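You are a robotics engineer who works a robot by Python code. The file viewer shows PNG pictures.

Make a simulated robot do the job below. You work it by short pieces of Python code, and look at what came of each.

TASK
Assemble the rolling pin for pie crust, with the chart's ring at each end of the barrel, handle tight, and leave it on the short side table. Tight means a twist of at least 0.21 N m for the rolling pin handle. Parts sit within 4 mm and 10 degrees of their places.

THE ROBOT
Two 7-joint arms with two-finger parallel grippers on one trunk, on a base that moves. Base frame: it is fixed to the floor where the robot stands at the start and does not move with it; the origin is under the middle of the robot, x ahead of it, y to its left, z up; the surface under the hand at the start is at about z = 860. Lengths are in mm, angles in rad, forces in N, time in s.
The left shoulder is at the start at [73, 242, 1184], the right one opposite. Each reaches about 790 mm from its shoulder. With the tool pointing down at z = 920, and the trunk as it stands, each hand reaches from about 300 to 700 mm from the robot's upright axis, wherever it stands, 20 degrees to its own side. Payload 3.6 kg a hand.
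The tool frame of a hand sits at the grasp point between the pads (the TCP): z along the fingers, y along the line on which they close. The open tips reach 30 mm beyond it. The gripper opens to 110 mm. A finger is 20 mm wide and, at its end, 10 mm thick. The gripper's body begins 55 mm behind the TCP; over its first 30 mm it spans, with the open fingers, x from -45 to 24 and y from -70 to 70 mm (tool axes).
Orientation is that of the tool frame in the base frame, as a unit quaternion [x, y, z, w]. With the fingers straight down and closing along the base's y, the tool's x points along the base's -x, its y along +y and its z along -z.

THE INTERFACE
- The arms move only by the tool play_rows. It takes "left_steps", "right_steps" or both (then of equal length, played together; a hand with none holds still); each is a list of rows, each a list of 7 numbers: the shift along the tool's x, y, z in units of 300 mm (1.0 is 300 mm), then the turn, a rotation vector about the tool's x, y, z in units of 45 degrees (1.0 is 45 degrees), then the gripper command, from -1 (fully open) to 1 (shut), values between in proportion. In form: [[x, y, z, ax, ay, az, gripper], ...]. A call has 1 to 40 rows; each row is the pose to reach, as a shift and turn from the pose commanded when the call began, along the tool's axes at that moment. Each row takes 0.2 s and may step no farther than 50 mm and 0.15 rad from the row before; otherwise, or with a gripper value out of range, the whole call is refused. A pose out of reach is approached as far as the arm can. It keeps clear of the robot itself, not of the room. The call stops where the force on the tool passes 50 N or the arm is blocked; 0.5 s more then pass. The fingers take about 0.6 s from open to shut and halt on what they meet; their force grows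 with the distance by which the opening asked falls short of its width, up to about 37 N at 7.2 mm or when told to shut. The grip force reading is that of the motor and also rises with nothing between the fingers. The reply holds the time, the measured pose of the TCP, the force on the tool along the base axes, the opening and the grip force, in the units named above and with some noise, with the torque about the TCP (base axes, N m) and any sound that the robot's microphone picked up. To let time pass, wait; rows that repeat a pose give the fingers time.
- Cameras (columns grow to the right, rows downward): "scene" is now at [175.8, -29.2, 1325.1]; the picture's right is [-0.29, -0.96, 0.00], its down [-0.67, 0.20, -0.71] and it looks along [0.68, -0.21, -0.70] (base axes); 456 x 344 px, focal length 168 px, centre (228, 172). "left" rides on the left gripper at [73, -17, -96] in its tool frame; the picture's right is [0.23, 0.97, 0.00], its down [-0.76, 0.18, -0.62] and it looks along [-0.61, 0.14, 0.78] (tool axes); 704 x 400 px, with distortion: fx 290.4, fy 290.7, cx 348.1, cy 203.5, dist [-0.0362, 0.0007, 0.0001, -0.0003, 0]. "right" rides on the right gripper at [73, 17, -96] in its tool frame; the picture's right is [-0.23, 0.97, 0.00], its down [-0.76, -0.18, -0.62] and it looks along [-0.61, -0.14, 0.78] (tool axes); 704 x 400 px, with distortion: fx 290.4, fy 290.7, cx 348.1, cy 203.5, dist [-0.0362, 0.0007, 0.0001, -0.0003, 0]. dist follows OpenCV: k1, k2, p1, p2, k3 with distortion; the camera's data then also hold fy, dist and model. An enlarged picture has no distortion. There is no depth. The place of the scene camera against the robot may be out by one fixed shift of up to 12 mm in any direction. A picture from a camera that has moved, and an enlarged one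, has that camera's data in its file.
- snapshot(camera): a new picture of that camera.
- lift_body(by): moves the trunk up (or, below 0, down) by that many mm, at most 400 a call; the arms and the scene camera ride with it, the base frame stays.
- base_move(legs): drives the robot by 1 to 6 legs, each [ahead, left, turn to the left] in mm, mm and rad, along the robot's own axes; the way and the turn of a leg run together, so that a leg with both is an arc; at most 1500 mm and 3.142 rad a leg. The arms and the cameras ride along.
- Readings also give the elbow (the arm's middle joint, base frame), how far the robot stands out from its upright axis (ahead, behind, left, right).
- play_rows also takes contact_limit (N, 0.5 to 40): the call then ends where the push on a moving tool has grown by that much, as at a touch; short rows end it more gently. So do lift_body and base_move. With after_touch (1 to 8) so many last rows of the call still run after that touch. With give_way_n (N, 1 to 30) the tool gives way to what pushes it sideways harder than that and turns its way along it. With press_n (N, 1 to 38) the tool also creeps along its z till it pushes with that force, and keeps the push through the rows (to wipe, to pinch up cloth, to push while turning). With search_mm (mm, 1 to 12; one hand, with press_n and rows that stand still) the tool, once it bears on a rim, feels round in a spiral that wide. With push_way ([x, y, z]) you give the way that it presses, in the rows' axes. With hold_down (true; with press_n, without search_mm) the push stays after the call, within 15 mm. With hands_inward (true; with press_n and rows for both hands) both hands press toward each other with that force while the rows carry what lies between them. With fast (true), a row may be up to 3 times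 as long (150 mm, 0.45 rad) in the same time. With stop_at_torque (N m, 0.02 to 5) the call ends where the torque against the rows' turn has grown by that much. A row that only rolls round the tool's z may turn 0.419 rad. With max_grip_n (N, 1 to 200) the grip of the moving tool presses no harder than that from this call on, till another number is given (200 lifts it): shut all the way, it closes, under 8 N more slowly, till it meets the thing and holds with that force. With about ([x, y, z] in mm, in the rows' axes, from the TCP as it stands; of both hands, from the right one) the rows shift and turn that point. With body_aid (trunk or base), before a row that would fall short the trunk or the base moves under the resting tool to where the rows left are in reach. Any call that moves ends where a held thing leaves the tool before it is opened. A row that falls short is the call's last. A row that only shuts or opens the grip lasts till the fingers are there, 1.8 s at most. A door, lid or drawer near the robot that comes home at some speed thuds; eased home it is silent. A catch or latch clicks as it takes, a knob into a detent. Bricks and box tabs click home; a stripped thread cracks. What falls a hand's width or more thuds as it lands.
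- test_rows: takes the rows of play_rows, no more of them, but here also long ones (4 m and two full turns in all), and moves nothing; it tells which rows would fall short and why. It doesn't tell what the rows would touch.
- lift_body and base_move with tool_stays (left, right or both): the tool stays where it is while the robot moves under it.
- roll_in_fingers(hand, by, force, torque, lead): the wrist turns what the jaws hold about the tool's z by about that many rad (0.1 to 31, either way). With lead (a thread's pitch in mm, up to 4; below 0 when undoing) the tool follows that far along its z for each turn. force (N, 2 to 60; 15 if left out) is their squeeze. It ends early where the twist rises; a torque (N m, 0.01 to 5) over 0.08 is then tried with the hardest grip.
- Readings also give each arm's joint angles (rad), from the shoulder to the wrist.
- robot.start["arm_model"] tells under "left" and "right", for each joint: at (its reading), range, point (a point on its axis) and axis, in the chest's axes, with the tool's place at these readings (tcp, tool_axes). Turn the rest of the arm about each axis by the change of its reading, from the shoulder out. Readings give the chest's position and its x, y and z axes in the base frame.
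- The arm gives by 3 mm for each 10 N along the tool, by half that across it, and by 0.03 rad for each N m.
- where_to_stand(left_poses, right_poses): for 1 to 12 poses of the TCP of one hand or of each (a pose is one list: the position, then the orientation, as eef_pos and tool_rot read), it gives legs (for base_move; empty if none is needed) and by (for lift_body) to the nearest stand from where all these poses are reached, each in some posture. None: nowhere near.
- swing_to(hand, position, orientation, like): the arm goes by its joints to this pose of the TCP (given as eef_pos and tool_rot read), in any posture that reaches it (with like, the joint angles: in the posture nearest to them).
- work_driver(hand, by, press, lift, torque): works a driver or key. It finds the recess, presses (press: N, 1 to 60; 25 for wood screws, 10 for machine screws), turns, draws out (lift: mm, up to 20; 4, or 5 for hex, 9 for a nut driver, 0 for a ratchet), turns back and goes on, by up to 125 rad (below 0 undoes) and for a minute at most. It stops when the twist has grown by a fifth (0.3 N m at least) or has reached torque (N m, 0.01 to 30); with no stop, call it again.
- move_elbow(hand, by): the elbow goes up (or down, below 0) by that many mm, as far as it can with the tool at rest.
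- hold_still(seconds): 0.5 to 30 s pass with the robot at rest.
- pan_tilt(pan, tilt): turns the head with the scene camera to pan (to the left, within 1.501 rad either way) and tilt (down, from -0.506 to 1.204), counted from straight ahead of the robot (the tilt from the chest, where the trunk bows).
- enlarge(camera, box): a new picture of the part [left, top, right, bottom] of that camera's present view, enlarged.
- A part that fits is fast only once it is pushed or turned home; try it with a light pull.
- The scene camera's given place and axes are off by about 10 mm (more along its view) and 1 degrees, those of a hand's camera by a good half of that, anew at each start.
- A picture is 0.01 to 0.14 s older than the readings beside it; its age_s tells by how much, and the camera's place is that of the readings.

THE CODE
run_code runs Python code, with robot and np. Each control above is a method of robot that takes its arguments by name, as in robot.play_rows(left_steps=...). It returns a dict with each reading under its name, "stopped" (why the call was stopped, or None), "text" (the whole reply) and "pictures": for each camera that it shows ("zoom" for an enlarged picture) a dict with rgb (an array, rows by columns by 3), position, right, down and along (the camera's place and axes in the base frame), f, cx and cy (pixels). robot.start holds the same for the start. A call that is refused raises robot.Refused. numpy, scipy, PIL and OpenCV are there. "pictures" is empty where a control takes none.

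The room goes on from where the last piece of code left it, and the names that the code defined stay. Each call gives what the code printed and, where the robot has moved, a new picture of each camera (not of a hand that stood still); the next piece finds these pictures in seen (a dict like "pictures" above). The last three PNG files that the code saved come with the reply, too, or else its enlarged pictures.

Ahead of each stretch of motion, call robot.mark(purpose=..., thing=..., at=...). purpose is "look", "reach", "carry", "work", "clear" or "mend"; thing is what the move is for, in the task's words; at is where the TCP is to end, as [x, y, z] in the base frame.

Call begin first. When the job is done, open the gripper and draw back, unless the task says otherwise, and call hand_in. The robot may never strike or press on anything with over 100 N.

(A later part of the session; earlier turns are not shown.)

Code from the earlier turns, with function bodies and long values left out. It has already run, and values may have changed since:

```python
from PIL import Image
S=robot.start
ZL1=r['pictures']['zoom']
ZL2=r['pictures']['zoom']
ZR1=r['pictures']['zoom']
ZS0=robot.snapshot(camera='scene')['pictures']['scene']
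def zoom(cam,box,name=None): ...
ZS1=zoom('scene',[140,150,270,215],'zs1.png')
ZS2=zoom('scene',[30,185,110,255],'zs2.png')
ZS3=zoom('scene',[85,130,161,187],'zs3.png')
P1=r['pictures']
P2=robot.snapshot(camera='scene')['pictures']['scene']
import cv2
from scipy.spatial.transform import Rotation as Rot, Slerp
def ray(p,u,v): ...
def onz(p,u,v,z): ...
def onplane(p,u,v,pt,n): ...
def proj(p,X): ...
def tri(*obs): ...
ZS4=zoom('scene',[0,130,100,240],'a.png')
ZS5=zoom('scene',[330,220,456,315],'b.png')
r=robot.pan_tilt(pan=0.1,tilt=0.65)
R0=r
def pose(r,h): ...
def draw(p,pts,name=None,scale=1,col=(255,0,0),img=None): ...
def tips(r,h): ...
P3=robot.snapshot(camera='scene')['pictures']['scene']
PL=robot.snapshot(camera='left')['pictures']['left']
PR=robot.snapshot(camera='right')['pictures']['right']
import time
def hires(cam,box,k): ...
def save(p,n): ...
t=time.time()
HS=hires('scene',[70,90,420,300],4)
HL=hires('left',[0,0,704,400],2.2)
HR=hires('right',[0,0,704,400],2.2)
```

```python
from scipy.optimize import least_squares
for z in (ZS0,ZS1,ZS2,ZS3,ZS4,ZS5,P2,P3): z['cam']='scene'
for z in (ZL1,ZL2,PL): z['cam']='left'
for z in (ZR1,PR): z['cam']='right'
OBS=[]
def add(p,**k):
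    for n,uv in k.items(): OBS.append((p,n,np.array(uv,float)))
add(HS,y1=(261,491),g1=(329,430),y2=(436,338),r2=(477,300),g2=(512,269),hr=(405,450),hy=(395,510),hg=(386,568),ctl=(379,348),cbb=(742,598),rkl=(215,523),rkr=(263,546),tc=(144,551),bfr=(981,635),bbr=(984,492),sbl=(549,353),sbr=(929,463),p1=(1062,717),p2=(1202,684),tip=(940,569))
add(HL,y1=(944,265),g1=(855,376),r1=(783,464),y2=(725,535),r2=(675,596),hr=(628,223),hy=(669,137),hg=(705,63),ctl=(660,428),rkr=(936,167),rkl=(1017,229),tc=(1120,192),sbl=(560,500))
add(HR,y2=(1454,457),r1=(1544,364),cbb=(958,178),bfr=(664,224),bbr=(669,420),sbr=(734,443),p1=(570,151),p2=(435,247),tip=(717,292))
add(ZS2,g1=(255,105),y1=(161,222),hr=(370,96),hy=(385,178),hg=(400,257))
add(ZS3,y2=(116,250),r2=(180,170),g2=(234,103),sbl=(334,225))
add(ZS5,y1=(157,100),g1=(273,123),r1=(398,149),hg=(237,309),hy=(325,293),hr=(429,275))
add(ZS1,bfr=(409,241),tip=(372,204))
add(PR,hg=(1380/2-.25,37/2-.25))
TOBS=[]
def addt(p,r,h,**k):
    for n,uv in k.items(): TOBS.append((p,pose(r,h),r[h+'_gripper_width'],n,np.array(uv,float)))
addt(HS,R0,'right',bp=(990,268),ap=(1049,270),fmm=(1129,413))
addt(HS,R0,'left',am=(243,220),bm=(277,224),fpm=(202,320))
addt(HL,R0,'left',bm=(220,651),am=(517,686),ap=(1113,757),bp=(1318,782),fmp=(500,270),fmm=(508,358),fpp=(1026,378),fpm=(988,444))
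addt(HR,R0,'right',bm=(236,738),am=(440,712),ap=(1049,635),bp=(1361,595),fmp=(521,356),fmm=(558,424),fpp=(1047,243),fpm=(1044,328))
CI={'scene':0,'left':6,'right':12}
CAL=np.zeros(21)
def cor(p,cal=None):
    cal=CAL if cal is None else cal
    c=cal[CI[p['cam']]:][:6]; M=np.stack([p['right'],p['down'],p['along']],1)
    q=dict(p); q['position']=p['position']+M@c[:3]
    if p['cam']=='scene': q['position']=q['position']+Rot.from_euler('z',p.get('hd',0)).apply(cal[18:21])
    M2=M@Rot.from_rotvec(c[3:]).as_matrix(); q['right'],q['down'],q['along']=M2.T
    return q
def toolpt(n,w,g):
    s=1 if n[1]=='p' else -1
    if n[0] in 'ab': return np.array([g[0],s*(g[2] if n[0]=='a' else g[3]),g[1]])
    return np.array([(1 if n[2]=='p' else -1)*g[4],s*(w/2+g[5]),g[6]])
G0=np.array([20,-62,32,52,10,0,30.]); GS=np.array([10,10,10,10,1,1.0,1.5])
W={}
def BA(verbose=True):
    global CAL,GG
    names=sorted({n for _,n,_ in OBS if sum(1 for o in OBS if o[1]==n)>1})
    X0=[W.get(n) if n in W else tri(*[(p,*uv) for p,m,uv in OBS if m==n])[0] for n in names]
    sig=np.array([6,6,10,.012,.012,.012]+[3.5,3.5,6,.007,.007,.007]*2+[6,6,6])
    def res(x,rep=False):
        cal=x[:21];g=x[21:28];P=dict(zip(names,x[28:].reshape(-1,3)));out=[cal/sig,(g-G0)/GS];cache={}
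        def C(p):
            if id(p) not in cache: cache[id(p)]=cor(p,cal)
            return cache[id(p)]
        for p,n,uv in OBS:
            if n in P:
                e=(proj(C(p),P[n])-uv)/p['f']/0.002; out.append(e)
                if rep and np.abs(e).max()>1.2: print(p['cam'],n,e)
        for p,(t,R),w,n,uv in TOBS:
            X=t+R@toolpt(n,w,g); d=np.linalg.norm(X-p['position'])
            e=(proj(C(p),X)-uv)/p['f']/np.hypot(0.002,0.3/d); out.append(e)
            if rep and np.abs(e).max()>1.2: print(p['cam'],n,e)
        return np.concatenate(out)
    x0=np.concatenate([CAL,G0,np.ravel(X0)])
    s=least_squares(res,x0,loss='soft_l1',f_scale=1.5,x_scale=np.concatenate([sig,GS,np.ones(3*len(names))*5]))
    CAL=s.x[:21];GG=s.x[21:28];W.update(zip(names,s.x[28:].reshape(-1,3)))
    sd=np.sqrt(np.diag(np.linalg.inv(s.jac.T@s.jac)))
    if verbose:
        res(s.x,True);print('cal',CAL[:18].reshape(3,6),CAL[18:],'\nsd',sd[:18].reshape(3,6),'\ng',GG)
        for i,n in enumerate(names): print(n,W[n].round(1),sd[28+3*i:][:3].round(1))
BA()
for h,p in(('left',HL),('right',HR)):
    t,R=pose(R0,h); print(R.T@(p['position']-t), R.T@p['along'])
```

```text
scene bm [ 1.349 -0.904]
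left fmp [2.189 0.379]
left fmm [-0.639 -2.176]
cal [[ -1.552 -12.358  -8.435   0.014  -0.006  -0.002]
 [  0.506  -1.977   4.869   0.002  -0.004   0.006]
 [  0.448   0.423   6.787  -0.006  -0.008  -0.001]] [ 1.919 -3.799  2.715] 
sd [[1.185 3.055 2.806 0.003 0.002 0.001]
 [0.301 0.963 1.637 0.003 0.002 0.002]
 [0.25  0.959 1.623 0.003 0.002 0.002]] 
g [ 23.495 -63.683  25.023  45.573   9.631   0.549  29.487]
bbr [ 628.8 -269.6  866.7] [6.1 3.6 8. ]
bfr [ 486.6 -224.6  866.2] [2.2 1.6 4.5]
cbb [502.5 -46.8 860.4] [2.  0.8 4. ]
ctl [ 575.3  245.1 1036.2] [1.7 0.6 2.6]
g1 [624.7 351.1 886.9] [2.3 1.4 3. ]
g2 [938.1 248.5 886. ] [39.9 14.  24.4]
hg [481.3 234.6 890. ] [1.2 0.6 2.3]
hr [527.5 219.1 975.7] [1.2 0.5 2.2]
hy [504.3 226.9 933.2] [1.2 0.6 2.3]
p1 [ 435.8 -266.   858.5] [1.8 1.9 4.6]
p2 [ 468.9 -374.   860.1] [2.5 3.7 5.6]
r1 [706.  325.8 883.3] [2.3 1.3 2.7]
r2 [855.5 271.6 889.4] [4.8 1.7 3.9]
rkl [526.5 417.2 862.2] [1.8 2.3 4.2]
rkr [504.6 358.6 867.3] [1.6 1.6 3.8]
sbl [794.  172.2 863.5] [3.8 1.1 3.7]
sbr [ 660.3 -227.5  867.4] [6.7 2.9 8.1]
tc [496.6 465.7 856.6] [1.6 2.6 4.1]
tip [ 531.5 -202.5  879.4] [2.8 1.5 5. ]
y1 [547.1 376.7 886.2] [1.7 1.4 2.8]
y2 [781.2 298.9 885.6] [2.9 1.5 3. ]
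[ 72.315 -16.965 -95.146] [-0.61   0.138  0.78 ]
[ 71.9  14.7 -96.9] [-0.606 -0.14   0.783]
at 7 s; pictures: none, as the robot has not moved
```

```python
TH=-0.326; RT=Rot.from_euler('z',TH).as_matrix()
def T(X): return (RT.T@np.array(X,float)).round(1)
def B(U): return RT@np.array(U,float)
for n in W: print(n,T(W[n]))
s,l,rr=cor(HS),cor(HL),cor(HR)
print('chart TR',T(onz(s,761,468,1036)),'BR',T(onz(s,690,755,860)),'BL',T(onz(s,342,591,860)))
print('table back-left',T(onz(s,515,240,860)),'front edge',T(onz(s,700,838,860)))
print('slice TL',T(onplane(s,599,91,W['sbl'],B([0,1,0]))))
p=cor(P3); print('wall/floor',T(onz(p,490/3,890/3,0)),T(onz(p,415/3,1015/3,0)))
print('room corner', T(onplane(s,488,5,B([900,0,0]),B([1,0,0]))))
z=cor(ZR1)
for zz in (880,885,890):
    print(zz,'tip',T(onz(z,222,143,zz)),'thread end',T(onz(z,256,145,zz)),'rod',T(onz(z,700,177,zz)),'butt',T(onz(rr,1260,325,zz)),'| scene tip',T(onz(s,940,569,zz)),T(onz(s,755,511,zz)))
    print('   handle',T(onz(z,182,297,zz)),T(onz(z,365,306,zz)),T(onz(z,230,268,zz)),T(onz(z,228,328,zz)),'| scene',T(onz(s,866,476,zz)),T(onz(s,968,503,zz)))
for zz in (893,898):
    print(zz,'barrel',T(onz(z,472,317,zz)),T(onz(z,700,282,zz)),T(onz(z,700,375,zz)),'| scene',T(onz(s,577,389,zz)),T(onz(s,811,453,zz)))
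print('handle hole',T(tri((cor(ZL2),5,114),(z,365,306))[0]))
print('ring dia',np.linalg.norm(onz(l,814,372,884)-onz(l,898,372,884)))
z=zoom('right',[315,118,375,152],'a.png');z['cam']='right';ZT=z
z=zoom('left',[345,145,435,196],'b.png');z['cam']='left';ZG=z
print(ZT['f'],ZG['f'])
```

```text
bbr [682.  -54.  866.7]
bfr [532.9 -57.  866.2]
cbb [491.  116.6 860.4]
ctl [ 466.5  416.4 1036.2]
g1 [479.4 532.6 886.9]
g2 [809.1 535.9 886. ]
hg [380.8 376.4 890. ]
hr [429.5 376.5 975.7]
hy [405.1 376.5 933.2]
p1 [ 498.  -112.4  858.5]
p2 [ 564.  -204.1  860.1]
r1 [564.5 534.7 883.3]
r2 [723.4 531.3 889.4]
rkl [365.1 563.8 862.2]
rkr [363.2 501.3 867.3]
sbl [697.1 417.4 863.5]
sbr [698.4  -4.1 867.4]
tc [321.3 600.2 856.6]
tip [568.4 -21.7 879.4]
y1 [397.6 532.  886.2]
y2 [644.3 533.3 885.6]
chart TR [ 469.9  115.4 1036. ] BR [367.  114.5 860. ] BL [362.4 413.9 860. ]
table back-left [915.8 602.9 860. ] front edge [326.4  92.6 860. ]
slice TL [ 847.7  417.4 1124. ]
wall/floor [370.5 642.2   0. ] [151.5 632.3   0. ]
room corner [ 900.   590.1 1188.7]
880 tip [568.4 -22.4 880. ] thread end [567.9  -8.  880. ] rod [564.3 184.7 880. ] butt [557. 332. 880.] | scene tip [569.1 -21.5 880. ] [562.9 129.3 880. ]
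   handle [649.  -37.9 880. ] [645.7  49.6 880. ] [630.5 -15.9 880. ] [665.1 -15.2 880. ] | scene [643.5  48.1 880. ] [649.2 -38.4 880. ]
885 tip [566.  -22.2 885. ] thread end [565.5  -8.  885. ] rod [562.  182.1 885. ] butt [554.7 327.5 885. ] | scene tip [565.  -20.5 885. ] [558.9 128.7 885. ]
   handle [645.6 -37.4 885. ] [642.3  48.9 885. ] [627.3 -15.8 885. ] [661.5 -15.  885. ] | scene [638.6  48.3 885. ] [644.2 -37.3 885. ]
890 tip [563.6 -22.  890. ] thread end [563.1  -7.9 890. ] rod [559.6 179.6 890. ] butt [552.5 323.1 890. ] | scene tip [560.9 -19.6 890. ] [554.8 128.1 890. ]
   handle [642.1 -37.  890. ] [638.9  48.1 890. ] [624.1 -15.6 890. ] [657.8 -14.9 890. ] | scene [633.7  48.5 890. ] [639.2 -36.1 890. ]
893 barrel [638.1  98.2 893. ] [609.  196.8 893. ] [661.4 216.1 893. ] | scene [626.1 338.3 893. ] [637.8  99.4 893. ]
898 barrel [634.7  96.8 898. ] [606. 194. 898.] [657.7 213.1 898. ] | scene [621.3 335.4 898. ] [632.9  99.  898. ]
handle hole [644.5  49.3 881.2]
ring dia 51.54139692396673
3368.2 2247.4
at 7 s; pictures: a.png, b.png
```

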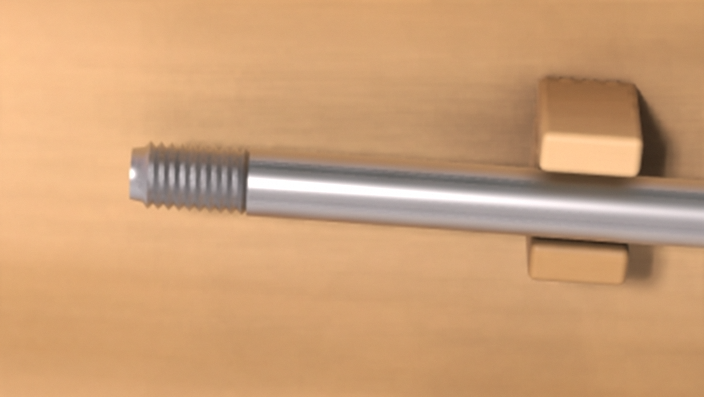

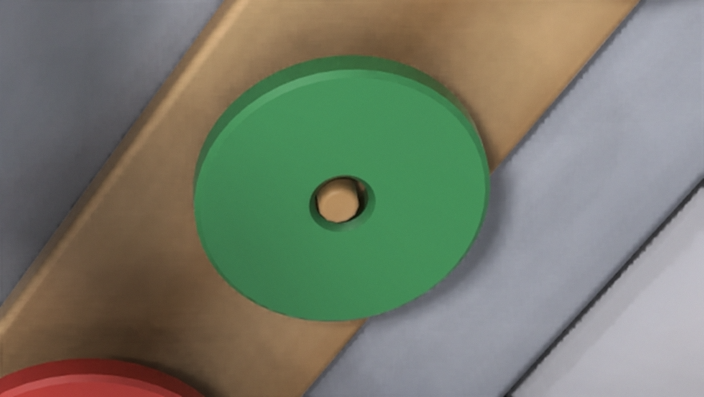

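```python
robot.mark(purpose='look',thing='room between trunk and table',at=[504,268,1129])
r=robot.pan_tilt(pan=0.0,tilt=1.2)
PD=robot.snapshot(camera='scene')['pictures']['scene'];PD['cam']='scene'
print(PD['position'],PD['along'])
im=draw(cor(PD),[[x,y,860] for x in(100,150,200,250,300) for y in(-200,-100,0,100,200)],None,3)
draw(cor(PD),[[x,y,200] for x in(0,100,200,300,400) for y in(-300,0,300)],'a.png',3,col=(0,0,255),img=im);
```

```text
[ 144.8   -0.  1289.3] [ 0.362 -0.    -0.932]
at 8 s; pictures: scene, a.png
```

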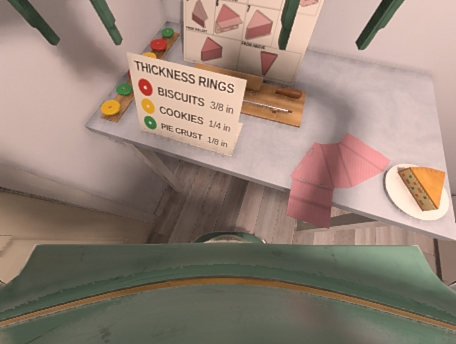

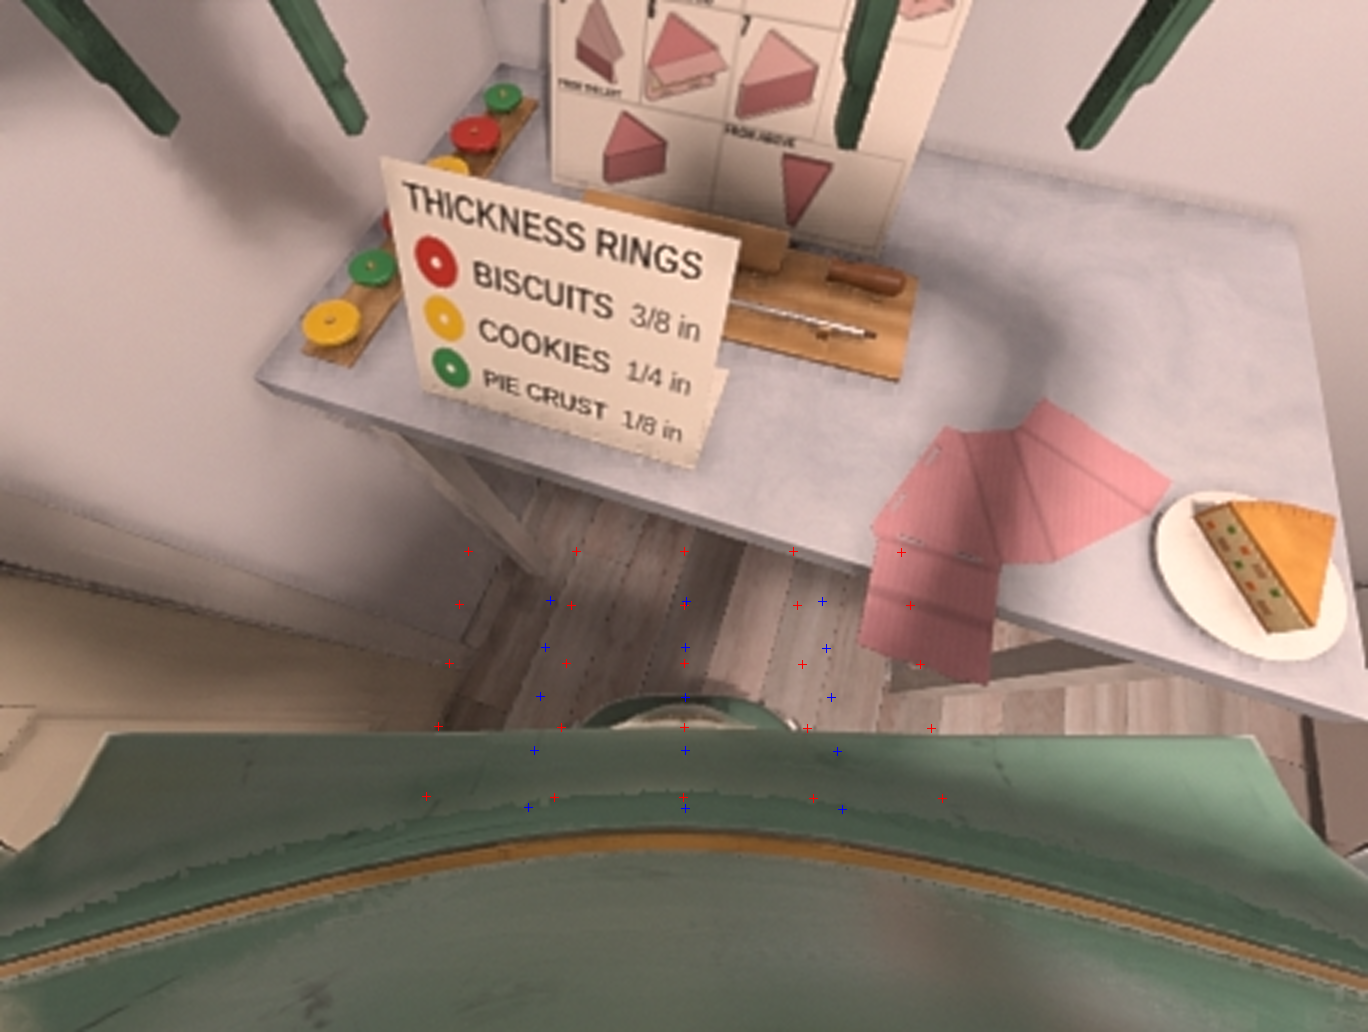

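```python
AM=S['arm_model']; LAST=r
def chest(r): return np.array(r['chest position'],float),np.array(r['chest axes'],float).T
def fk(h,q,ch=None):
    m=AM[h];R=np.eye(3);t=np.zeros(3);pts=[];axs=[]
    for i in range(7):
        p=R@np.array(m['point'][i])+t;a=R@np.array(m['axis'][i]);a/=np.linalg.norm(a);pts.append(p);axs.append(a)
        Q=cv2.Rodrigues(a*(q[i]-m['at'][i]))[0];R=Q@R;t=Q@(t-p)+p
    P=R@np.array(m['tcp'])+t;Rt=R@np.array(m['tool_axes']).T;pts=np.array(pts);axs=np.array(axs)
    if ch is not None:
        c,C=ch;P=C@P+c;Rt=C@Rt;pts=pts@C.T+c;axs=axs@C.T
    return P,Rt,pts,axs
for h in('left','right'):
    P,Rt,pts,_=fk(h,r[h+'_joint angles'],chest(r));print(P,r[h+'_eef_pos'],Rt.round(3).tolist(),pts[3],r[h+'_elbow'],pts[1],pts[5])
def frame(z,x):
    z=np.array(z,float);z/=np.linalg.norm(z);x=np.array(x,float);x=x-z*(x@z);x/=np.linalg.norm(x);return np.stack([x,np.cross(z,x),z],1)
def TF(z,x): return RT@frame(z,x)
def gcmd(w): return float(np.clip(1-2*w/110,-1,1))
def rows_from(ref,poses):
    p0,R0_=ref
    return [list(map(float,np.concatenate([R0_.T@(p-p0)/300,Rot.from_matrix(R0_.T@R).as_rotvec()/(np.pi/4),[g]]))) for p,R,g in poses]
def pl(p,R): return list(map(float,np.concatenate([p,Rot.from_matrix(R).as_quat()])))
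t=robot.test_rows(right_steps=rows_from(pose(r,'right'),[(B([520,150,1100]),TF([0,0,-1],[0,1,0]),-1)]))
print(t)
print(robot.where_to_stand(right_poses=[pl(B([559,295,895]),TF([0,0,-1],[0,1,0]))],left_poses=[pl(B([630,230,900]),TF([0,0,-1],[0,1,0]))]))
```

```text
[ 501.772  266.705 1128.783] [504.1, 268.4, 1129.6] [[-1.0, 0.001, -0.002], [0.001, 1.0, 0.0], [0.002, 0.0, -1.0]] [ 293.014  453.377 1246.859] [296.3, 451.6, 1248.4] [  71.717  241.    1182.847] [ 502.122  266.63  1318.752]
[ 431.707 -144.846 1164.135] [433.8, -143.6, 1165.1] [[-1.0, 0.0, -0.002], [0.0, 1.0, -0.0], [0.002, -0.0, -1.0]] [ 305.27  -402.385 1317.196] [306.9, -401.1, 1319.2] [  71.717 -242.5   1182.847] [ 432.004 -144.752 1354.104]
{'stopped': None, 'text': 'every row is in reach', 'every row is in reach': '', 'pictures': {}}
{'stopped': None, 'text': 'legs: [[225.0, 0.0, 0.0]]\nby: 0.0', 'legs': [[225.0, 0.0, 0.0]], 'by': 0.0, 'pictures': {}}
at 8 s; pictures: scene
```

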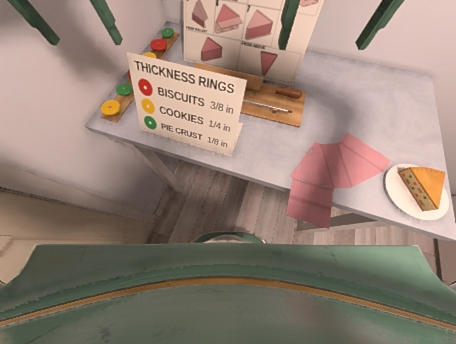

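```python
p=cor(PD)
print('wall',T(onz(p,535/3,480/3,0)),T(onz(p,480/3,640/3,0)),T(onz(p,445/3,722/3,0)),'pink',T(onz(p,862/3,645/3,855)),T(onz(p,990/3,685/3,855)))
draw(cor(P2),[B([u,610,z]) for u in(-200,-100,0,100,200) for z in(900,1000,1100)],'a.png',2)
def chest_at(u,v,hd,dz=0):
    Rz=Rot.from_euler('z',hd+TH).as_matrix();c,C=chest(R0)
    return B([u,v,0])+Rz@(c+[2.2,0,dz]),Rz@C
def ikstep(h,q,p,R,ch,bias=0.0,it=30):
    lo,hi=np.array(AM[h]['range']).T;q=np.array(q,float)
    for k in range(it):
        P,Rt,pts,ax=fk(h,q,ch)
        e=np.concatenate([(p-P)/300,Rot.from_matrix(R@Rt.T).as_rotvec()])
        if np.linalg.norm(e)<1e-3 and k: break
        J=np.vstack([np.cross(ax,P-pts).T/300,ax.T])
        w=np.clip(np.minimum(q-lo,hi-q)/0.3,0.05,1);Jw=J*w
        Ji=(Jw.T@np.linalg.inv(Jw@Jw.T+1e-4*np.eye(6)))*w[:,None]
        dq=Ji@e
        if k==0 and bias: dq+=(np.eye(7)-Ji@J)@(((lo+hi)/2-q)*bias)
        q=np.clip(q+dq*min(1,0.3/max(1e-9,np.abs(dq).max())),lo,hi)
    return q,np.linalg.norm(e),pts
from scipy.interpolate import PchipInterpolator
from scipy.ndimage import gaussian_filter1d
def path(way,step=35,astep=0.13,sm=1.0):
    # way: list of (p,R,g); rounded corners, eased ends
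    L=[max(np.linalg.norm(b[0]-a[0])/step,Rot.from_matrix(a[1].T@b[1]).magnitude()/astep,1e-3) for a,b in zip(way,way[1:])]
    s=np.concatenate([[0],np.cumsum(L)]);pad=2*sm
    n=max(1,int(np.ceil(s[-1]+2*pad)));tt=np.linspace(-pad,s[-1]+pad,n*10+1);tc=np.clip(tt,0,s[-1])
    P=np.stack([np.interp(tc,s,[w[0][i] for w in way]) for i in range(3)],1);G=np.interp(tc,s,[w[2] for w in way])
    Q=Slerp(s,Rot.from_matrix([w[1] for w in way]))(tc).as_quat()
    for i in range(1,len(Q)):
        if Q[i]@Q[i-1]<0: Q[i]*=-1
    if sm:
        sg=sm/(tt[1]-tt[0]);P=gaussian_filter1d(P,sg,axis=0,mode='nearest',truncate=2);Q=gaussian_filter1d(Q,sg,axis=0,mode='nearest',truncate=2)
    out=[(P[i],Rot.from_quat(Q[i]).as_matrix(),float(G[i])) for i in range(10,len(tt),10)]
    out[-1]=way[-1];return out
def sim(h,q,ps,ch,label='',bias=0.0):
    E=[];worst=0
    for p,R,g in ps:
        q,e,pts=ikstep(h,q,p,R,ch,bias);E.append(T(pts[3]));worst=max(worst,e)
    E=np.array(E);print(h,label,len(ps),'err %.3f'%worst,q.round(2),'elbow',E[-1],'vmax',E[:,1].max(),'zmin',E[:,2].min());return q
def tilt(az,t):  # table azimuth (deg), tilt from vertical (deg), camera on top
    a,t=np.radians([az,t]);d=np.array([np.cos(a),np.sin(a),0]);return TF(d*np.sin(t)+[0,0,-np.cos(t)],d*np.cos(t)+[0,0,np.sin(t)])
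FLIP=np.diag([-1.,-1,1])
ch1=chest_at(90,0,-TH);ch2=chest_at(90,0,np.radians(-8))
def chain(h,seq,bias=0):
    q=R0[h+'_joint angles']
    for lab,ch,U,R in seq:
        P,Rt,_,_=fk(h,q,ch);q=sim(h,q,path([(P,Rot.from_matrix(Rt).as_matrix(),0),(B(U),R,0)]),ch,lab,bias)
for bias in(0,0.03):
    chain('left',[('mid',ch1,[450,450,1110],tilt(90,0)),('pre',ch1,[420,520,1000],tilt(8,45)),('ring',ch1,[465,530,898],tilt(8,50)),('up',ch1,[450,480,1120],tilt(0,50)),
  ('tip',ch2,[475,-42,1330],tilt(-65,50)),('down',ch2,[475,-42,1080],tilt(-65,50)),('prebarrel',ch2,[630,218,1050],tilt(-90,0)),('barrel',ch2,[630,218,905],tilt(-90,0)),('up',ch2,[610,218,1130],tilt(-90,0)),('btip',ch2,[475,-42,1435],tilt(-70,90)),('bdown',ch2,[475,-42,1170],tilt(-70,90)),
  ('pre2',ch2,[700,500,1100],tilt(12,50)),('ring2',ch2,[795,531,898],tilt(15,50)),('pre2',ch2,[700,500,1100],tilt(12,50)),('tip',ch2,[475,-42,1330],tilt(-65,50)),('handle',ch2,[646,-5,900],tilt(-90,-20)),('htip',ch2,[475,-42,1365],tilt(-70,70)),('screw',ch2,[481,-56,1370],tilt(-70,0))],bias)
    chain('right',[('pre',ch1,[559,250,1060],tilt(90,20)),('rod',ch1,[559,290,900],tilt(90,20)),('up',ch1,[559,200,1130],tilt(90,20)),('hold',ch2,[465,-62,1000],tilt(25,70)@FLIP)],bias)
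```

```text
wall [613.1 665.2   0. ] [157.4 604.3   0. ] [-42.7 593.8   0. ] pink [254.5 -77.1 855. ] [ 256.7 -185.6  855. ]
left mid 19 err 0.001 [ 1.63  0.93 -1.07  1.73  2.72 -2.68  0.03] elbow [ 203.8  541.  1178.1] vmax 541.0 zmin 1178.1
left pre 17 err 0.001 [ 0.67 -0.06  0.71  2.2   1.45 -2.77 -2.67] elbow [249.3 307.  923.2] vmax 543.2 zmin 916.5
left ring 8 err 0.000 [ 0.23  0.37  0.3   1.94  1.08 -1.51 -3.  ] elbow [ 92.4 381.2 897.6] vmax 381.2 zmin 888.7
left up 11 err 0.513 [ 1.59 -0.4   1.23  2.2   0.88 -2.86 -3.  ] elbow [ 395.   255.6 1155.8] vmax 379.9 zmin 890.7
left tip 17 err 1.429 [ 2.97 -0.4   2.22  2.2   0.08 -2.86 -3.  ] elbow [ 292.3  113.4 1458.2] vmax 113.8 zmin 1157.4
left down 15 err 2.059 [ 2.66 -0.4   2.57  2.51  1.01 -2.86 -3.  ] elbow [ 373.7   95.2 1404.5] vmax 113.4 zmin 1375.2
left prebarrel 25 err 1.229 [ 1.67 -0.4   1.23  1.42  0.43 -2.86 -3.  ] elbow [ 478.4   91.2 1178.6] vmax 160.7 zmin 1178.6
left barrel 13 err 1.010 [ 1.08 -0.36  0.76  1.48  1.09 -2.86 -3.  ] elbow [ 433.5  102.6 1020.6] vmax 102.6 zmin 1020.6
left up 12 err 1.279 [ 1.96 -0.4   1.41  1.41  0.13 -2.86 -3.  ] elbow [ 469.5   93.7 1257.9] vmax 101.1 zmin 1022.6
left btip 16 err 1.311 [ 2.97 -0.4   2.49  2.35  0.79 -2.86 -3.  ] elbow [ 296.1  107.7 1454.4] vmax 111.9 zmin 1259.0
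left bdown 14 err 2.819 [ 2.85 -0.4   2.57  2.51  0.43 -2.81  1.73] elbow [ 326.8  101.8 1438.3] vmax 531.9 zmin 1070.6
left pre2 17 err 0.001 [ 1.66 -0.08  1.39  1.72 -0.16 -1.78  2.45] elbow [ 507.4  189.3 1171. ] vmax 189.3 zmin 1171.0
left ring2 11 err 0.001 [ 1.26  0.15  1.42  1.01 -0.07 -1.08  2.42] elbow [ 479.2  265.2 1052.3] vmax 265.2 zmin 1052.3
left pre2 11 err 0.000 [ 1.66 -0.08  1.38  1.72 -0.15 -1.79  2.45] elbow [ 507.4  189.7 1169.1] vmax 264.0 zmin 1052.8
left tip 23 err 1.033 [ 2.97 -0.4   2.57  2.29 -0.92 -1.91  2.18] elbow [ 296.8  106.  1453.4] vmax 188.6 zmin 1169.8
left handle 18 err 0.895 [ 2.13 -0.4   2.57  1.36 -2.38 -1.08  2.2 ] elbow [ 457.9   83.4 1277.5] vmax 105.9 zmin 1277.5
left htip 20 err 0.972 [ 2.97 -0.4   2.57  2.38 -0.52 -2.11  2.09] elbow [ 296.8  106.  1453.4] vmax 106.0 zmin 1279.3
left screw 16 err 0.693 [ 2.97 -0.4   2.57  1.27 -1.29 -2.54  3.  ] elbow [ 296.8  106.  1453.4] vmax 106.0 zmin 1453.4
right pre 19 err 0.000 [ 1.77  0.08 -1.46  1.32 -2.03  1.61 -0.47] elbow [ 532.2 -100.8 1201.7] vmax -100.8 zmin 1201.7
right rod 9 err 0.000 [ 1.48 -0.09 -1.56  1.06 -2.14  1.34 -0.48] elbow [ 503.6  -57.4 1109.8] vmax -57.4 zmin 1109.8
right up 12 err 0.000 [ 1.89  0.22 -1.4   1.47 -1.96  1.73 -0.5 ] elbow [ 539.5 -145.9 1241.6] vmax -58.2 zmin 1110.6
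right hold 25 err 1.045 [ 2.64 -0.4  -2.57  2.51 -2.86  1.83 -0.17] elbow [ 335.  -141.5 1392.7] vmax -135.9 zmin 1241.9
left mid 19 err 0.000 [ 1.79  0.97 -1.29  1.73  2.61 -2.44 -0.18] elbow [ 193.4  544.3 1204.9] vmax 544.3 zmin 1203.1
left pre 17 err 0.001 [ 0.75  1.59 -0.78  2.2   1.24 -0.85 -2.25] elbow [   6.8  556.  1182.4] vmax 562.2 zmin 1138.9
left ring 8 err 0.001 [ 0.61  1.32 -0.85  1.94  0.8  -0.65 -2.21] elbow [  46.5  552.5 1101.8] vmax 557.7 zmin 1101.8
left up 11 err 0.001 [ 1.02  1.46 -0.62  2.21  1.64 -1.2  -2.35] elbow [  37.   561.5 1167.2] vmax 561.5 zmin 1103.4
left tip 16 err 0.001 [ 1.97  0.46 -0.84  2.01  2.2  -1.84 -1.88] elbow [ 485.8  306.9 1274.8] vmax 525.2 zmin 1149.5
left down 12 err 0.001 [ 1.31  0.61 -1.08  2.45  1.43 -1.57 -1.97] elbow [ 469.4  349.7 1087.5] vmax 349.7 zmin 1086.3
left prebarrel 13 err 0.001 [ 1.48  0.87 -1.05  1.71  2.43 -2.48 -2.82] elbow [ 443.4  417.8 1144.6] vmax 429.3 zmin 1090.8
left barrel 9 err 0.001 [ 0.81  0.58 -0.46  1.69  1.99 -2.72 -2.9 ] elbow [402.6 361.2 987.5] vmax 416.6 zmin 987.5
left up 11 err 0.001 [ 1.81  0.91 -1.25  1.72  2.7  -2.54 -2.71] elbow [ 439.2  424.9 1211.2] vmax 424.9 zmin 989.4
left btip 17 err 0.000 [ 1.79  0.49 -0.61  2.13  1.59 -1.28 -2.08] elbow [ 493.6  318.7 1226.2] vmax 429.3 zmin 1209.3
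left bdown 12 err 0.062 [ 0.95  0.71 -0.82  2.51  0.81 -0.84 -2.28] elbow [ 415.3  386.  1023.1] vmax 386.0 zmin 1023.1
left pre2 21 err 0.121 [-0.18  2.41 -0.39  1.72  1.12 -0.11 -1.64] elbow [ 322.7  430.4 1386.5] vmax 534.4 zmin 1027.7
left ring2 11 err 0.058 [-1.15  2.41  0.    1.02 -0.94 -0.18  0.7 ] elbow [ 455.1  402.3 1216.9] vmax 463.3 zmin 1209.9
left pre2 11 err 0.001 [-0.23  2.5  -0.45  1.72 -0.51 -0.05  0.05] elbow [ 336.3  408.3 1398.1] vmax 408.6 zmin 1218.8
left tip 23 err 0.012 [-0.34  2.51  1.3   2.01 -1.17  0.91  0.15] elbow [ 350.   370.1 1416.5] vmax 434.1 zmin 1398.7
left handle 18 err 0.847 [-1.15  2.57  1.1   1.41 -1.99  1.72 -0.74] elbow [ 484.   337.5 1244. ] vmax 370.3 zmin 1244.0
left htip 18 err 0.001 [-0.28  2.39  1.2   2.12 -1.12  0.45  0.25] elbow [ 335.5  403.1 1402.8] vmax 417.6 zmin 1247.1
left screw 14 err 0.808 [-0.51  2.57  1.48  1.26 -1.45  2.2  -0.51] elbow [ 415.4  345.  1374.6] vmax 402.0 zmin 1374.6
right pre 19 err 0.000 [ 1.92  0.08 -1.68  1.32 -1.75  1.4  -0.41] elbow [ 527.3 -102.7 1243. ] vmax -102.7 zmin 1241.6
right rod 9 err 0.000 [ 1.65 -0.11 -1.86  1.06 -1.76  1.11 -0.4 ] elbow [ 507.6  -49.6 1154.3] vmax -49.6 zmin 1154.3
right up 12 err 0.001 [ 2.15  0.22 -1.76  1.47 -1.53  1.4  -0.45] elbow [ 520.1 -151.8 1307.2] vmax -50.2 zmin 1156.3
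right hold 25 err 1.045 [ 2.64 -0.4  -2.57  2.51 -2.86  1.83 -0.17] elbow [ 335.  -141.5 1392.7] vmax -135.9 zmin 1308.0
at 8 s; pictures: a.png
```

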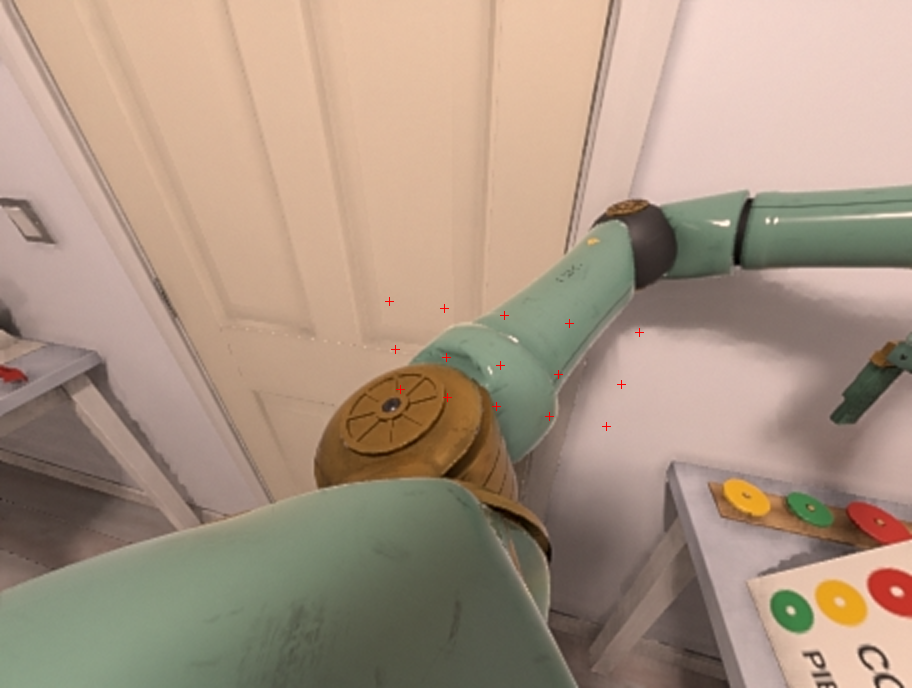

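```python
for q4 in(0.035,0.3,0.6,1.0,2.0,2.3,2.51):
    q=np.array(AM['left']['at']);q[3]=q4;pts=fk('left',q)[2];print(q4,round(np.linalg.norm(pts[5]-pts[1])),end='; ')
rng=np.random.default_rng(0)
def postures(h,U,R,ch,n=60,lab='',show=True):
    lo,hi=np.array(AM[h]['range']).T;sol=[]
    for i in range(n):
        q,e,pts=ikstep(h,rng.uniform(lo+.2,hi-.2),B(U),R,ch,it=50)
        if e<2e-3: sol.append((q,T(pts[3]),np.minimum(q-lo,hi-q).min(),T(pts[5])))
    if show:
        print('==',h,lab,len(sol),'wrist',sol[0][3] if sol else None)
        for sg in(-1,1):
            last=-1e9
            for q,E,m,_ in sorted([s for s in sol if np.sign(s[0][5])==sg],key=lambda s:s[1][2]):
                if E[2]-last>60: print('   ',q.round(2),E.round(),'m %.2f'%m);last=E[2]
    return sol
ch1=chest_at(70,-30,np.radians(25));ch2=chest_at(80,70,np.radians(-10))
print()
postures('right',[559,285,897],tilt(90,25),ch1,lab='rod');
for az in(20,50,80):
    postures('right',[500,-10,1050],tilt(az,65)@FLIP,ch2,lab='hold %d'%az);
postures('left',[465,528,897],tilt(15,50),ch1,lab='ring');
```

```text
0.035 601; 0.3 602; 0.6 590; 1.0 555; 2.0 374; 2.3 299; 2.51 243; 
== right rod 24 wrist [ 558.9  204.6 1069.3]
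    [ 1.07 -0.12 -0.78  1.1   1.23 -1.73 -2.95] [ 447.  -56. 1014.] m 0.05
    [ 1.9  -0.13 -2.38  1.1   2.53 -0.63  3.  ] [ 490.  -34. 1218.] m 0.00
    [ 0.92 -0.35 -0.35  1.1   2.78  1.92 -1.22] [391. -19. 995.] m 0.05
    [ 1.31  0.02 -1.27  1.1  -2.41  1.41 -0.55] [ 494.  -77. 1067.] m 0.42
    [ 1.64  0.03 -1.85  1.1  -1.74  0.99 -0.34] [ 513.  -70. 1150.] m 0.43
    [ 1.97 -0.22 -2.57  1.1  -0.54  0.55 -0.65] [ 473.  -16. 1235.] m 0.00
== right hold 20 23 wrist [ 338.2  -68.9 1130.3]
    [ 0.34 -0.13 -0.63  2.45  0.5  -1.88  0.66] [ 200. -140.  886.] m 0.06
    [ 1.61  0.51 -1.7   2.45  0.76 -1.71  2.07] [ 368. -356. 1148.] m 0.06
    [ 2.06  0.37 -2.1   2.45  0.72 -1.56  2.46] [ 378. -320. 1269.] m 0.06
    [ 2.49  0.   -2.44  2.45  0.61 -1.37  3.  ] [ 349. -206. 1385.] m 0.00
    [ 0.8   0.33 -0.99  2.45  2.62  1.89 -3.  ] [ 292. -292.  952.] m 0.01
    [ 1.4   0.52 -1.51  2.45  2.8   1.77 -2.34] [ 356. -356. 1094.] m 0.06
== right hold 50 35 wrist [ 389.3 -141.9 1130.3]
    [ 0.35 -0.39 -0.16  2.35  1.31 -2.26  0.2 ] [216. -75. 908.] m 0.01
    [ 1.09  0.71 -1.11  2.35  1.01 -1.02  0.81] [ 289. -400. 1045.] m 0.16
    [ 1.85  0.74 -1.92  2.35  0.48 -0.64  1.5 ] [ 321. -413. 1206.] m 0.16
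    [-0.96  2.55  0.86  2.35  0.02 -0.6   2.12] [ 331. -378. 1287.] m 0.02
    [ 2.4   0.37 -2.54  2.35 -0.31 -0.72  2.71] [ 335. -321. 1351.] m 0.03
    [ 0.35 -0.37 -0.17  2.35  2.86  2.23  1.76] [217. -82. 905.] m 0.00
    [ 0.77  0.51 -0.75  2.35 -2.73  1.32  3.  ] [ 266. -346.  966.] m 0.00
    [ 1.02  0.68 -1.02  2.35 -2.68  1.08 -2.97] [ 284. -391. 1027.] m 0.03
    [ 1.65  0.78 -1.71  2.35 -2.85  0.71 -2.25] [ 314. -419. 1163.] m 0.02
    [ 2.18  0.59 -2.28  2.35  2.86  0.6  -1.33] [ 331. -379. 1286.] m 0.00
    [ 2.39  0.39 -2.52  2.35  2.48  0.71 -0.84] [ 335. -326. 1347.] m 0.05
== right hold 80 41 wrist [ 470.1 -179.6 1130.3]
    [ 0.63  0.06 -0.26  2.04  1.95 -2.06  0.1 ] [ 276. -221.  920.] m 0.46
    [ 1.02  0.64 -0.89  2.04  1.95 -1.11 -0.2 ] [ 292. -383. 1026.] m 0.47
    [ 2.09  0.66 -2.21  2.04 -2.86 -0.32 -1.73] [ 327. -394. 1262.] m 0.00
    [ 2.32  0.45 -2.53  2.04 -1.98 -0.53 -2.38] [ 336. -345. 1326.] m 0.04
    [ 0.6  -0.11 -0.14  2.04 -2.86  2.34  1.61] [ 275. -172.  916.] m 0.00
    [ 0.85  0.49 -0.65  2.04 -2.01  1.39  2.24] [ 286. -344.  980.] m 0.47
    [ 1.26  0.74 -1.19  2.04 -1.56  0.84  2.37] [ 301. -409. 1082.] m 0.47
    [ 1.72  0.78 -1.75  2.04 -1.01  0.46  2.18] [ 315. -419. 1178.] m 0.47
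    [ 2.09  0.66 -2.2   2.04  0.11  0.32  1.26] [ 327. -395. 1261.] m 0.36
    [ 2.34  0.43 -2.56  2.04  0.93  0.56  0.45] [ 337. -338. 1332.] m 0.01
== left ring 52 wrist [ 324.4  490.3 1019.1]
    [ 0.44  0.24  0.17  1.75  0.89 -1.48 -3.  ] [105. 341. 903.] m 0.00
    [ 0.83 -0.4   0.93  1.75  0.52 -1.73  2.58] [259. 214. 964.] m 0.00
    [ 0.73  1.   -0.78  1.75  0.9  -0.88 -2.34] [  36.  498. 1039.] m 0.66
    [ 1.45  1.12 -1.76  1.76  0.68 -0.61 -1.87] [  62.  528. 1135.] m 0.76
    [ 1.92  0.99 -2.4   1.76  0.35 -0.49 -1.33] [ 100.  526. 1198.] m 0.16
    [-0.98  2.47  0.23  1.76 -0.21 -0.52 -0.39] [ 169.  491. 1264.] m 0.10
    [ 0.58 -0.14  0.54  1.75  2.86  1.67 -1.22] [187. 260. 912.] m 0.00
    [ 0.91  1.08 -1.05  1.76 -2.7   0.79  0.52] [  40.  512. 1070.] m 0.16
    [ 1.5   1.12 -1.82  1.76 -2.79  0.6   1.  ] [  64.  529. 1140.] m 0.08
    [-0.96  2.57  0.13  1.76  2.55  0.56  2.7 ] [ 190.  476. 1275.] m 0.00
at 8 s; pictures: none, as the robot has not moved
```

```python
def Rz(d): return Rot.from_euler('z',d,degrees=True).as_matrix()
def rodR(az,e,t0=25): return Rz(az+90)@tilt(90,t0-e)
def wchain(h,q,seq,bias=0):
    for lab,ch,way in seq:
        P,Rt,_,_=fk(h,q,ch);q=sim(h,q,path([(P,Rot.from_matrix(Rt).as_matrix(),0)]+[(B(U),R,0) for U,R in way]),ch,lab,bias)
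    return q
for bias in(0,.03):
    wchain('right',R0['right_joint angles'],[('pre',ch1,[([559,235,1040],tilt(90,25))]),('rod',ch1,[([559,285,897],tilt(90,25))]),('up',ch1,[([559,200,1100],rodR(-90,15))]),('s1',ch1,[([540,30,1090],rodR(-130,45))]),('s2',ch1,[([530,-10,1070],rodR(-180,60))]),('hold',ch1,[([520,-10,1050],rodR(-255,90))])],bias)
postures('left',[520,5,1390],tilt(-65,50),ch2,30,lab='tip');
postures('left',[520,5,1120],tilt(-65,50),ch2,30,lab='down');
postures('left',[630,215,905],tilt(-90,10),ch2,30,lab='barrel');
postures('left',[630,215,905],tilt(90,0),ch2,30,lab='barrel cam +v');
postures('left',[520,5,1490],tilt(-65,90),ch2,30,lab='btip');
postures('left',[795,531,898],tilt(15,50),ch2,30,lab='ring2');
postures('left',[646,0,900],tilt(-90,0),ch2,30,lab='handle');
postures('left',[520,-10,1430],tilt(-90,0),ch2,30,lab='screw');
```

```text
right pre 20 err 0.000 [ 1.69  0.25 -1.43  1.43 -2.07  1.5  -0.4 ] elbow [ 540.6 -132.1 1177.8] vmax -132.1 zmin 1177.8
right rod 9 err 0.000 [ 1.44  0.05 -1.5   1.1  -2.15  1.25 -0.44] elbow [ 506.9  -78.4 1099.1] vmax -78.4 zmin 1099.1
right up 11 err 0.000 [ 1.92  0.19 -1.54  1.31 -1.97  1.84 -0.58] elbow [ 529.2 -118.1 1247.2] vmax -78.9 zmin 1100.2
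right s1 11 err 0.000 [ 2.03  0.47 -1.73  1.59 -1.92  2.3  -0.16] elbow [ 541.1 -206.8 1266.9] vmax -118.8 zmin 1247.5
right s2 11 err 0.000 [ 1.75  0.73 -1.48  1.64 -1.74  2.25  0.64] elbow [ 546.1 -282.2 1193.1] vmax -207.2 zmin 1193.1
right hold 15 err 0.001 [ 1.    1.28 -0.94  2.17 -1.18  0.86  1.99] elbow [ 450.1 -442.1 1121. ] vmax -283.0 zmin 1116.2
right pre 20 err 0.000 [ 1.84  0.25 -1.66  1.43 -1.82  1.29 -0.33] elbow [ 539. -134. 1219.] vmax -134.0 zmin 1217.9
right rod 9 err 0.000 [ 1.6   0.04 -1.79  1.1  -1.82  1.03 -0.35] elbow [ 513.2  -72.  1140.9] vmax -72.0 zmin 1140.9
right up 11 err 0.001 [ 2.12  0.17 -1.85  1.31 -1.58  1.56 -0.53] elbow [ 512.8 -118.5 1298.8] vmax -72.2 zmin 1143.0
right s1 11 err 0.000 [ 2.29  0.39 -2.11  1.59 -1.49  1.95 -0.11] elbow [ 514.3 -194.6 1331.3] vmax -119.1 zmin 1299.8
right s2 11 err 0.000 [ 2.14  0.68 -2.04  1.64 -1.28  1.89  0.61] elbow [ 533.  -274.5 1276.9] vmax -195.0 zmin 1276.9
right hold 15 err 0.001 [ 1.64  1.32 -1.67  2.17 -0.89  0.69  1.83] elbow [ 458.4 -442.4 1172.1] vmax -275.8 zmin 1172.1
== left tip 10 wrist [ 458.5  137.  1512. ]
    [ 1.86  0.11 -0.47  1.65  2.28 -2.49 -1.73] [ 498.  261. 1254.] m 0.37
    [ 2.93  0.46 -2.08  1.65  2.85 -0.96 -2.88] [ 328.  388. 1451.] m 0.01
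    [ 1.86  0.09 -0.45  1.65 -2.86  2.53 -0.58] [ 498.  257. 1252.] m 0.00
    [ 2.19  0.45 -1.03  1.65 -1.93  1.72 -0.07] [ 464.  360. 1328.] m 0.78
== left down 13 wrist [ 458.5  137.  1242.1]
    [ 0.95  0.09 -0.48  2.25  1.71 -2.39 -2.04] [436. 268. 985.] m 0.27
    [-1.15  2.45  1.5   2.25  1.45 -0.97 -2.05] [ 471.  426. 1250.] m 0.00
    [-0.71  2.57  1.01  2.25  1.28 -0.53 -1.92] [ 435.  404. 1352.] m 0.00
    [ 2.74  0.33 -2.47  2.25  0.41 -0.18 -1.04] [ 384.  347. 1427.] m 0.09
    [ 1.1   0.32 -0.66  2.25 -2.86  2.03 -0.3 ] [ 463.  329. 1026.] m 0.00
    [ 1.76  0.69 -1.4   2.25 -2.29  1.18  0.42] [ 480.  422. 1200.] m 0.27
    [-0.71  2.57  1.01  2.25 -2.13  0.53  0.95] [ 435.  404. 1352.] m 0.00
    [ 2.81  0.23 -2.57  2.25  2.65  0.19  2.89] [ 364.  320. 1445.] m 0.00
== left barrel 20 wrist [ 630.   248.1 1092.1]
    [ 0.81  0.5  -0.44  1.67  1.89 -2.52 -2.99] [409. 396. 978.] m 0.01
    [ 1.7   0.84 -1.84  1.67  2.02 -1.36  2.92] [ 457.  466. 1172.] m 0.08
    [-1.    2.54  0.6   1.67  2.33 -0.85  2.6 ] [ 472.  411. 1271.] m 0.02
    [ 0.92  0.64 -0.67  1.67 -2.86  2.23 -1.54] [ 420.  430. 1012.] m 0.00
    [ 1.4   0.85 -1.41  1.67 -2.18  1.63 -1.1 ] [ 446.  470. 1116.] m 0.68
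    [ 1.8   0.82 -1.98  1.67 -1.79  1.26 -0.96] [ 460.  461. 1191.] m 0.58
    [ 2.08  0.67 -2.42  1.67 -1.41  0.95 -0.95] [ 470.  428. 1252.] m 0.15
== left barrel cam +v 14 wrist [ 630.   214.9 1095. ]
    [ 0.85  0.43 -0.49  1.65  2.02 -2.86  0.45] [418. 375. 979.] m 0.00
    [ 1.09  0.67 -0.93  1.65  1.9  -2.25  0.18] [ 442.  429. 1044.] m 0.61
    [ 1.63  0.77 -1.73  1.65  1.98 -1.62 -0.02] [ 468.  446. 1158.] m 0.84
    [ 2.16  0.49 -2.57  1.65  2.28 -0.97 -0.37] [ 480.  379. 1280.] m 0.00
    [ 0.9   0.5  -0.6   1.65  2.86  2.66  1.25] [424. 392. 994.] m 0.00
    [ 1.29  0.75 -1.24  1.65 -2.53  1.99  1.93] [ 453.  444. 1088.] m 0.33
    [ 2.14  0.51 -2.54  1.65 -1.4   0.99  2.27] [ 480.  383. 1277.] m 0.03
== left btip 22 wrist [ 439.8  177.2 1490. ]
    [-1.02  2.57  2.18  1.84  1.61 -1.01 -2.18] [ 463.  399. 1306.] m 0.00
    [-0.57  2.45  1.58  1.84  1.7  -0.53 -2.24] [ 392.  440. 1378.] m 0.12
    [-0.1   2.56  0.97  1.84  2.79 -0.08  3.  ] [ 303.  428. 1445.] m 0.00
    [ 1.72 -0.03 -0.21  1.84 -2.85  1.91 -0.27] [ 499.  226. 1211.] m 0.01
    [ 1.99  0.48 -0.76  1.84 -2.22  1.21  0.3 ] [ 483.  370. 1279.] m 0.64
    [ 2.97  0.62 -2.07  1.84 -1.07  0.14  0.42] [ 320.  434. 1434.] m 0.00
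== left ring2 23 wrist [ 654.4  493.4 1020.1]
    [ 0.7   0.42  0.37  1.21  0.52 -1.19 -2.88] [387. 400. 959.] m 0.12
    [ 0.71  0.9  -0.39  1.21  0.8  -0.95 -2.35] [ 365.  505. 1026.] m 0.65
    [ 1.64  0.04  2.04  1.21 -0.43 -0.83  1.87] [ 506.  280. 1146.] m 0.44
    [ 1.92  0.29  2.57  1.21 -0.59 -0.52  1.23] [ 502.  346. 1217.] m 0.00
    [ 0.79  0.27  0.6   1.21  2.86  1.21 -0.61] [405. 359. 960.] m 0.00
    [ 0.7   0.88 -0.35  1.21 -2.86  0.97  0.26] [ 365.  502. 1021.] m 0.00
    [ 1.04  1.1  -1.08  1.21 -2.65  0.76  0.69] [ 376.  532. 1090.] m 0.21
    [-1.15  2.25  0.37  1.21 -2.75  0.32  1.95] [ 437.  491. 1212.] m 0.00
== left handle 12 wrist [ 646.    0. 1090.]
    [ 1.04 -0.2  -0.46  1.06  1.25 -2.52 -3.  ] [ 430.  176. 1013.] m 0.00
    [ 1.46  0.11 -1.44  1.06  1.89 -1.86 -3.  ] [ 495.  246. 1108.] m 0.00
    [ 1.11 -0.1  -0.67  1.06  2.73  2.42 -1.65] [ 448.  200. 1024.] m 0.14
    [ 1.41  0.1  -1.34  1.06 -2.56  1.94 -1.1 ] [ 491.  245. 1095.] m 0.30
== left screw 0 wrist None
at 8 s; pictures: none, as the robot has not moved
```

```python
def show(r,keys=None):
    global LAST
    LAST=r
    print('t',r['time_s'],'stopped:',r['stopped'])
    for h in('left','right'):
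        p,R=pose(r,h);print(h,'T',T(p),'z',(RT.T@R[:,2]).round(3),'x',(RT.T@R[:,0]).round(3),'w',r[h+'_gripper_width'],r[h+'_gripper_force'],'F',r[h+'_force'],r[h+'_wrist_torque'],'\n    q',r[h+'_joint angles'],'elb',T(r[h+'_elbow']))
    x,y,hd=r['robot x, y, heading'];print('base',T([x,y,0])[:2],round(np.degrees(hd-TH),1),'chest',r['chest position'],'out',r['stands out'])
    for l in r['text'].split('\n'):
        if l.split(':')[0] not in S: print('  >>',l)
robot.mark(purpose='reach',thing='green ring and rod',at=[float(a) for a in B([414,426,1129])])
r=robot.base_move(legs=[[56,-54,0.11]]);show(r)
r=robot.pan_tilt(pan=0.0,tilt=0.65);LAST=r
```

```text
t 9.8 stopped: None
left T [ 415.   425.4 1129.9] z [-0.003  0.001 -1.   ] x [-0.905 -0.426  0.002] w 110.1 0.1 F [0.4, -0.5, -0.9] [0.03, 0.02, 0.02] 
    q [1.995, 0.838, -1.529, 1.641, 2.597, -2.265, 1.651] elb [ 146.7  508.6 1247.2]
right T [ 526.    23.3 1164.7] z [-0.002 -0.001 -1.   ] x [-0.906 -0.424  0.002] w 110.2 0.1 F [0.4, 0.8, 0.2] [0.0, 0.02, 0.02] 
    q [2.253, 0.63, -1.686, 1.84, -1.78, 2.032, -2.618] elb [ 520.2 -261.4 1319.8]
base [ 73.2 -31.8] 25.0 chest [112.0, -46.5, 1186.8] out [557.0, 324.0, 521.0, 467.0]
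at 11 s; pictures: scene, right, left
```

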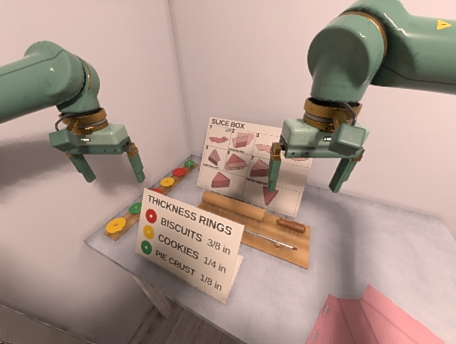

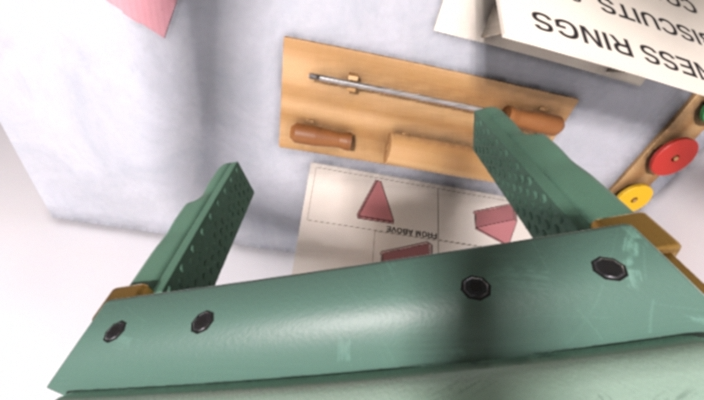

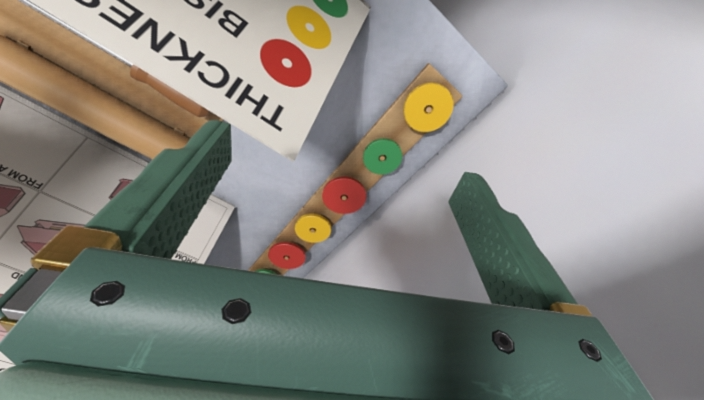

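```python
HR2=hires('right',[250,10,704,260],3); save(HR2,'a.png')
HL2=hires('left',[0,0,520,290],2.8); save(HL2,'b.png')
HS2=hires('scene',[60,100,400,290],4); HS2['hd']=LAST['robot x, y, heading'][2]; save(HS2,'c.png'); R1=LAST
for p,ns in((HR2,['bfr','bbr','tip','cbb','sbr','r1','y2']),(HL2,['y1','g1','r1','y2','r2','hr','hy','ctl','sbl']),(HS2,['y1','g1','g2','hr','tip','bfr'])):
    print(p['cam'],{n:proj(cor(p),W[n]).round().tolist() for n in ns})
```

```text
right {'bfr': [101.0, 74.0], 'bbr': [86.0, 411.0], 'tip': [176.0, 197.0], 'cbb': [556.0, 56.0], 'sbr': [182.0, 458.0], 'r1': [1324.0, 442.0], 'y2': [1187.0, 571.0]}
left {'y1': [1199.0, 305.0], 'g1': [1069.0, 443.0], 'r1': [962.0, 555.0], 'y2': [874.0, 645.0], 'r2': [799.0, 722.0], 'hr': [798.0, 173.0], 'hy': [862.0, 70.0], 'ctl': [820.0, 454.0], 'sbl': [655.0, 580.0]}
scene {'y1': [224.0, 498.0], 'g1': [305.0, 429.0], 'g2': [517.0, 250.0], 'hr': [364.0, 465.0], 'tip': [949.0, 599.0], 'bfr': [991.0, 675.0]}
at 11 s; pictures: a.png, b.png, c.png
```

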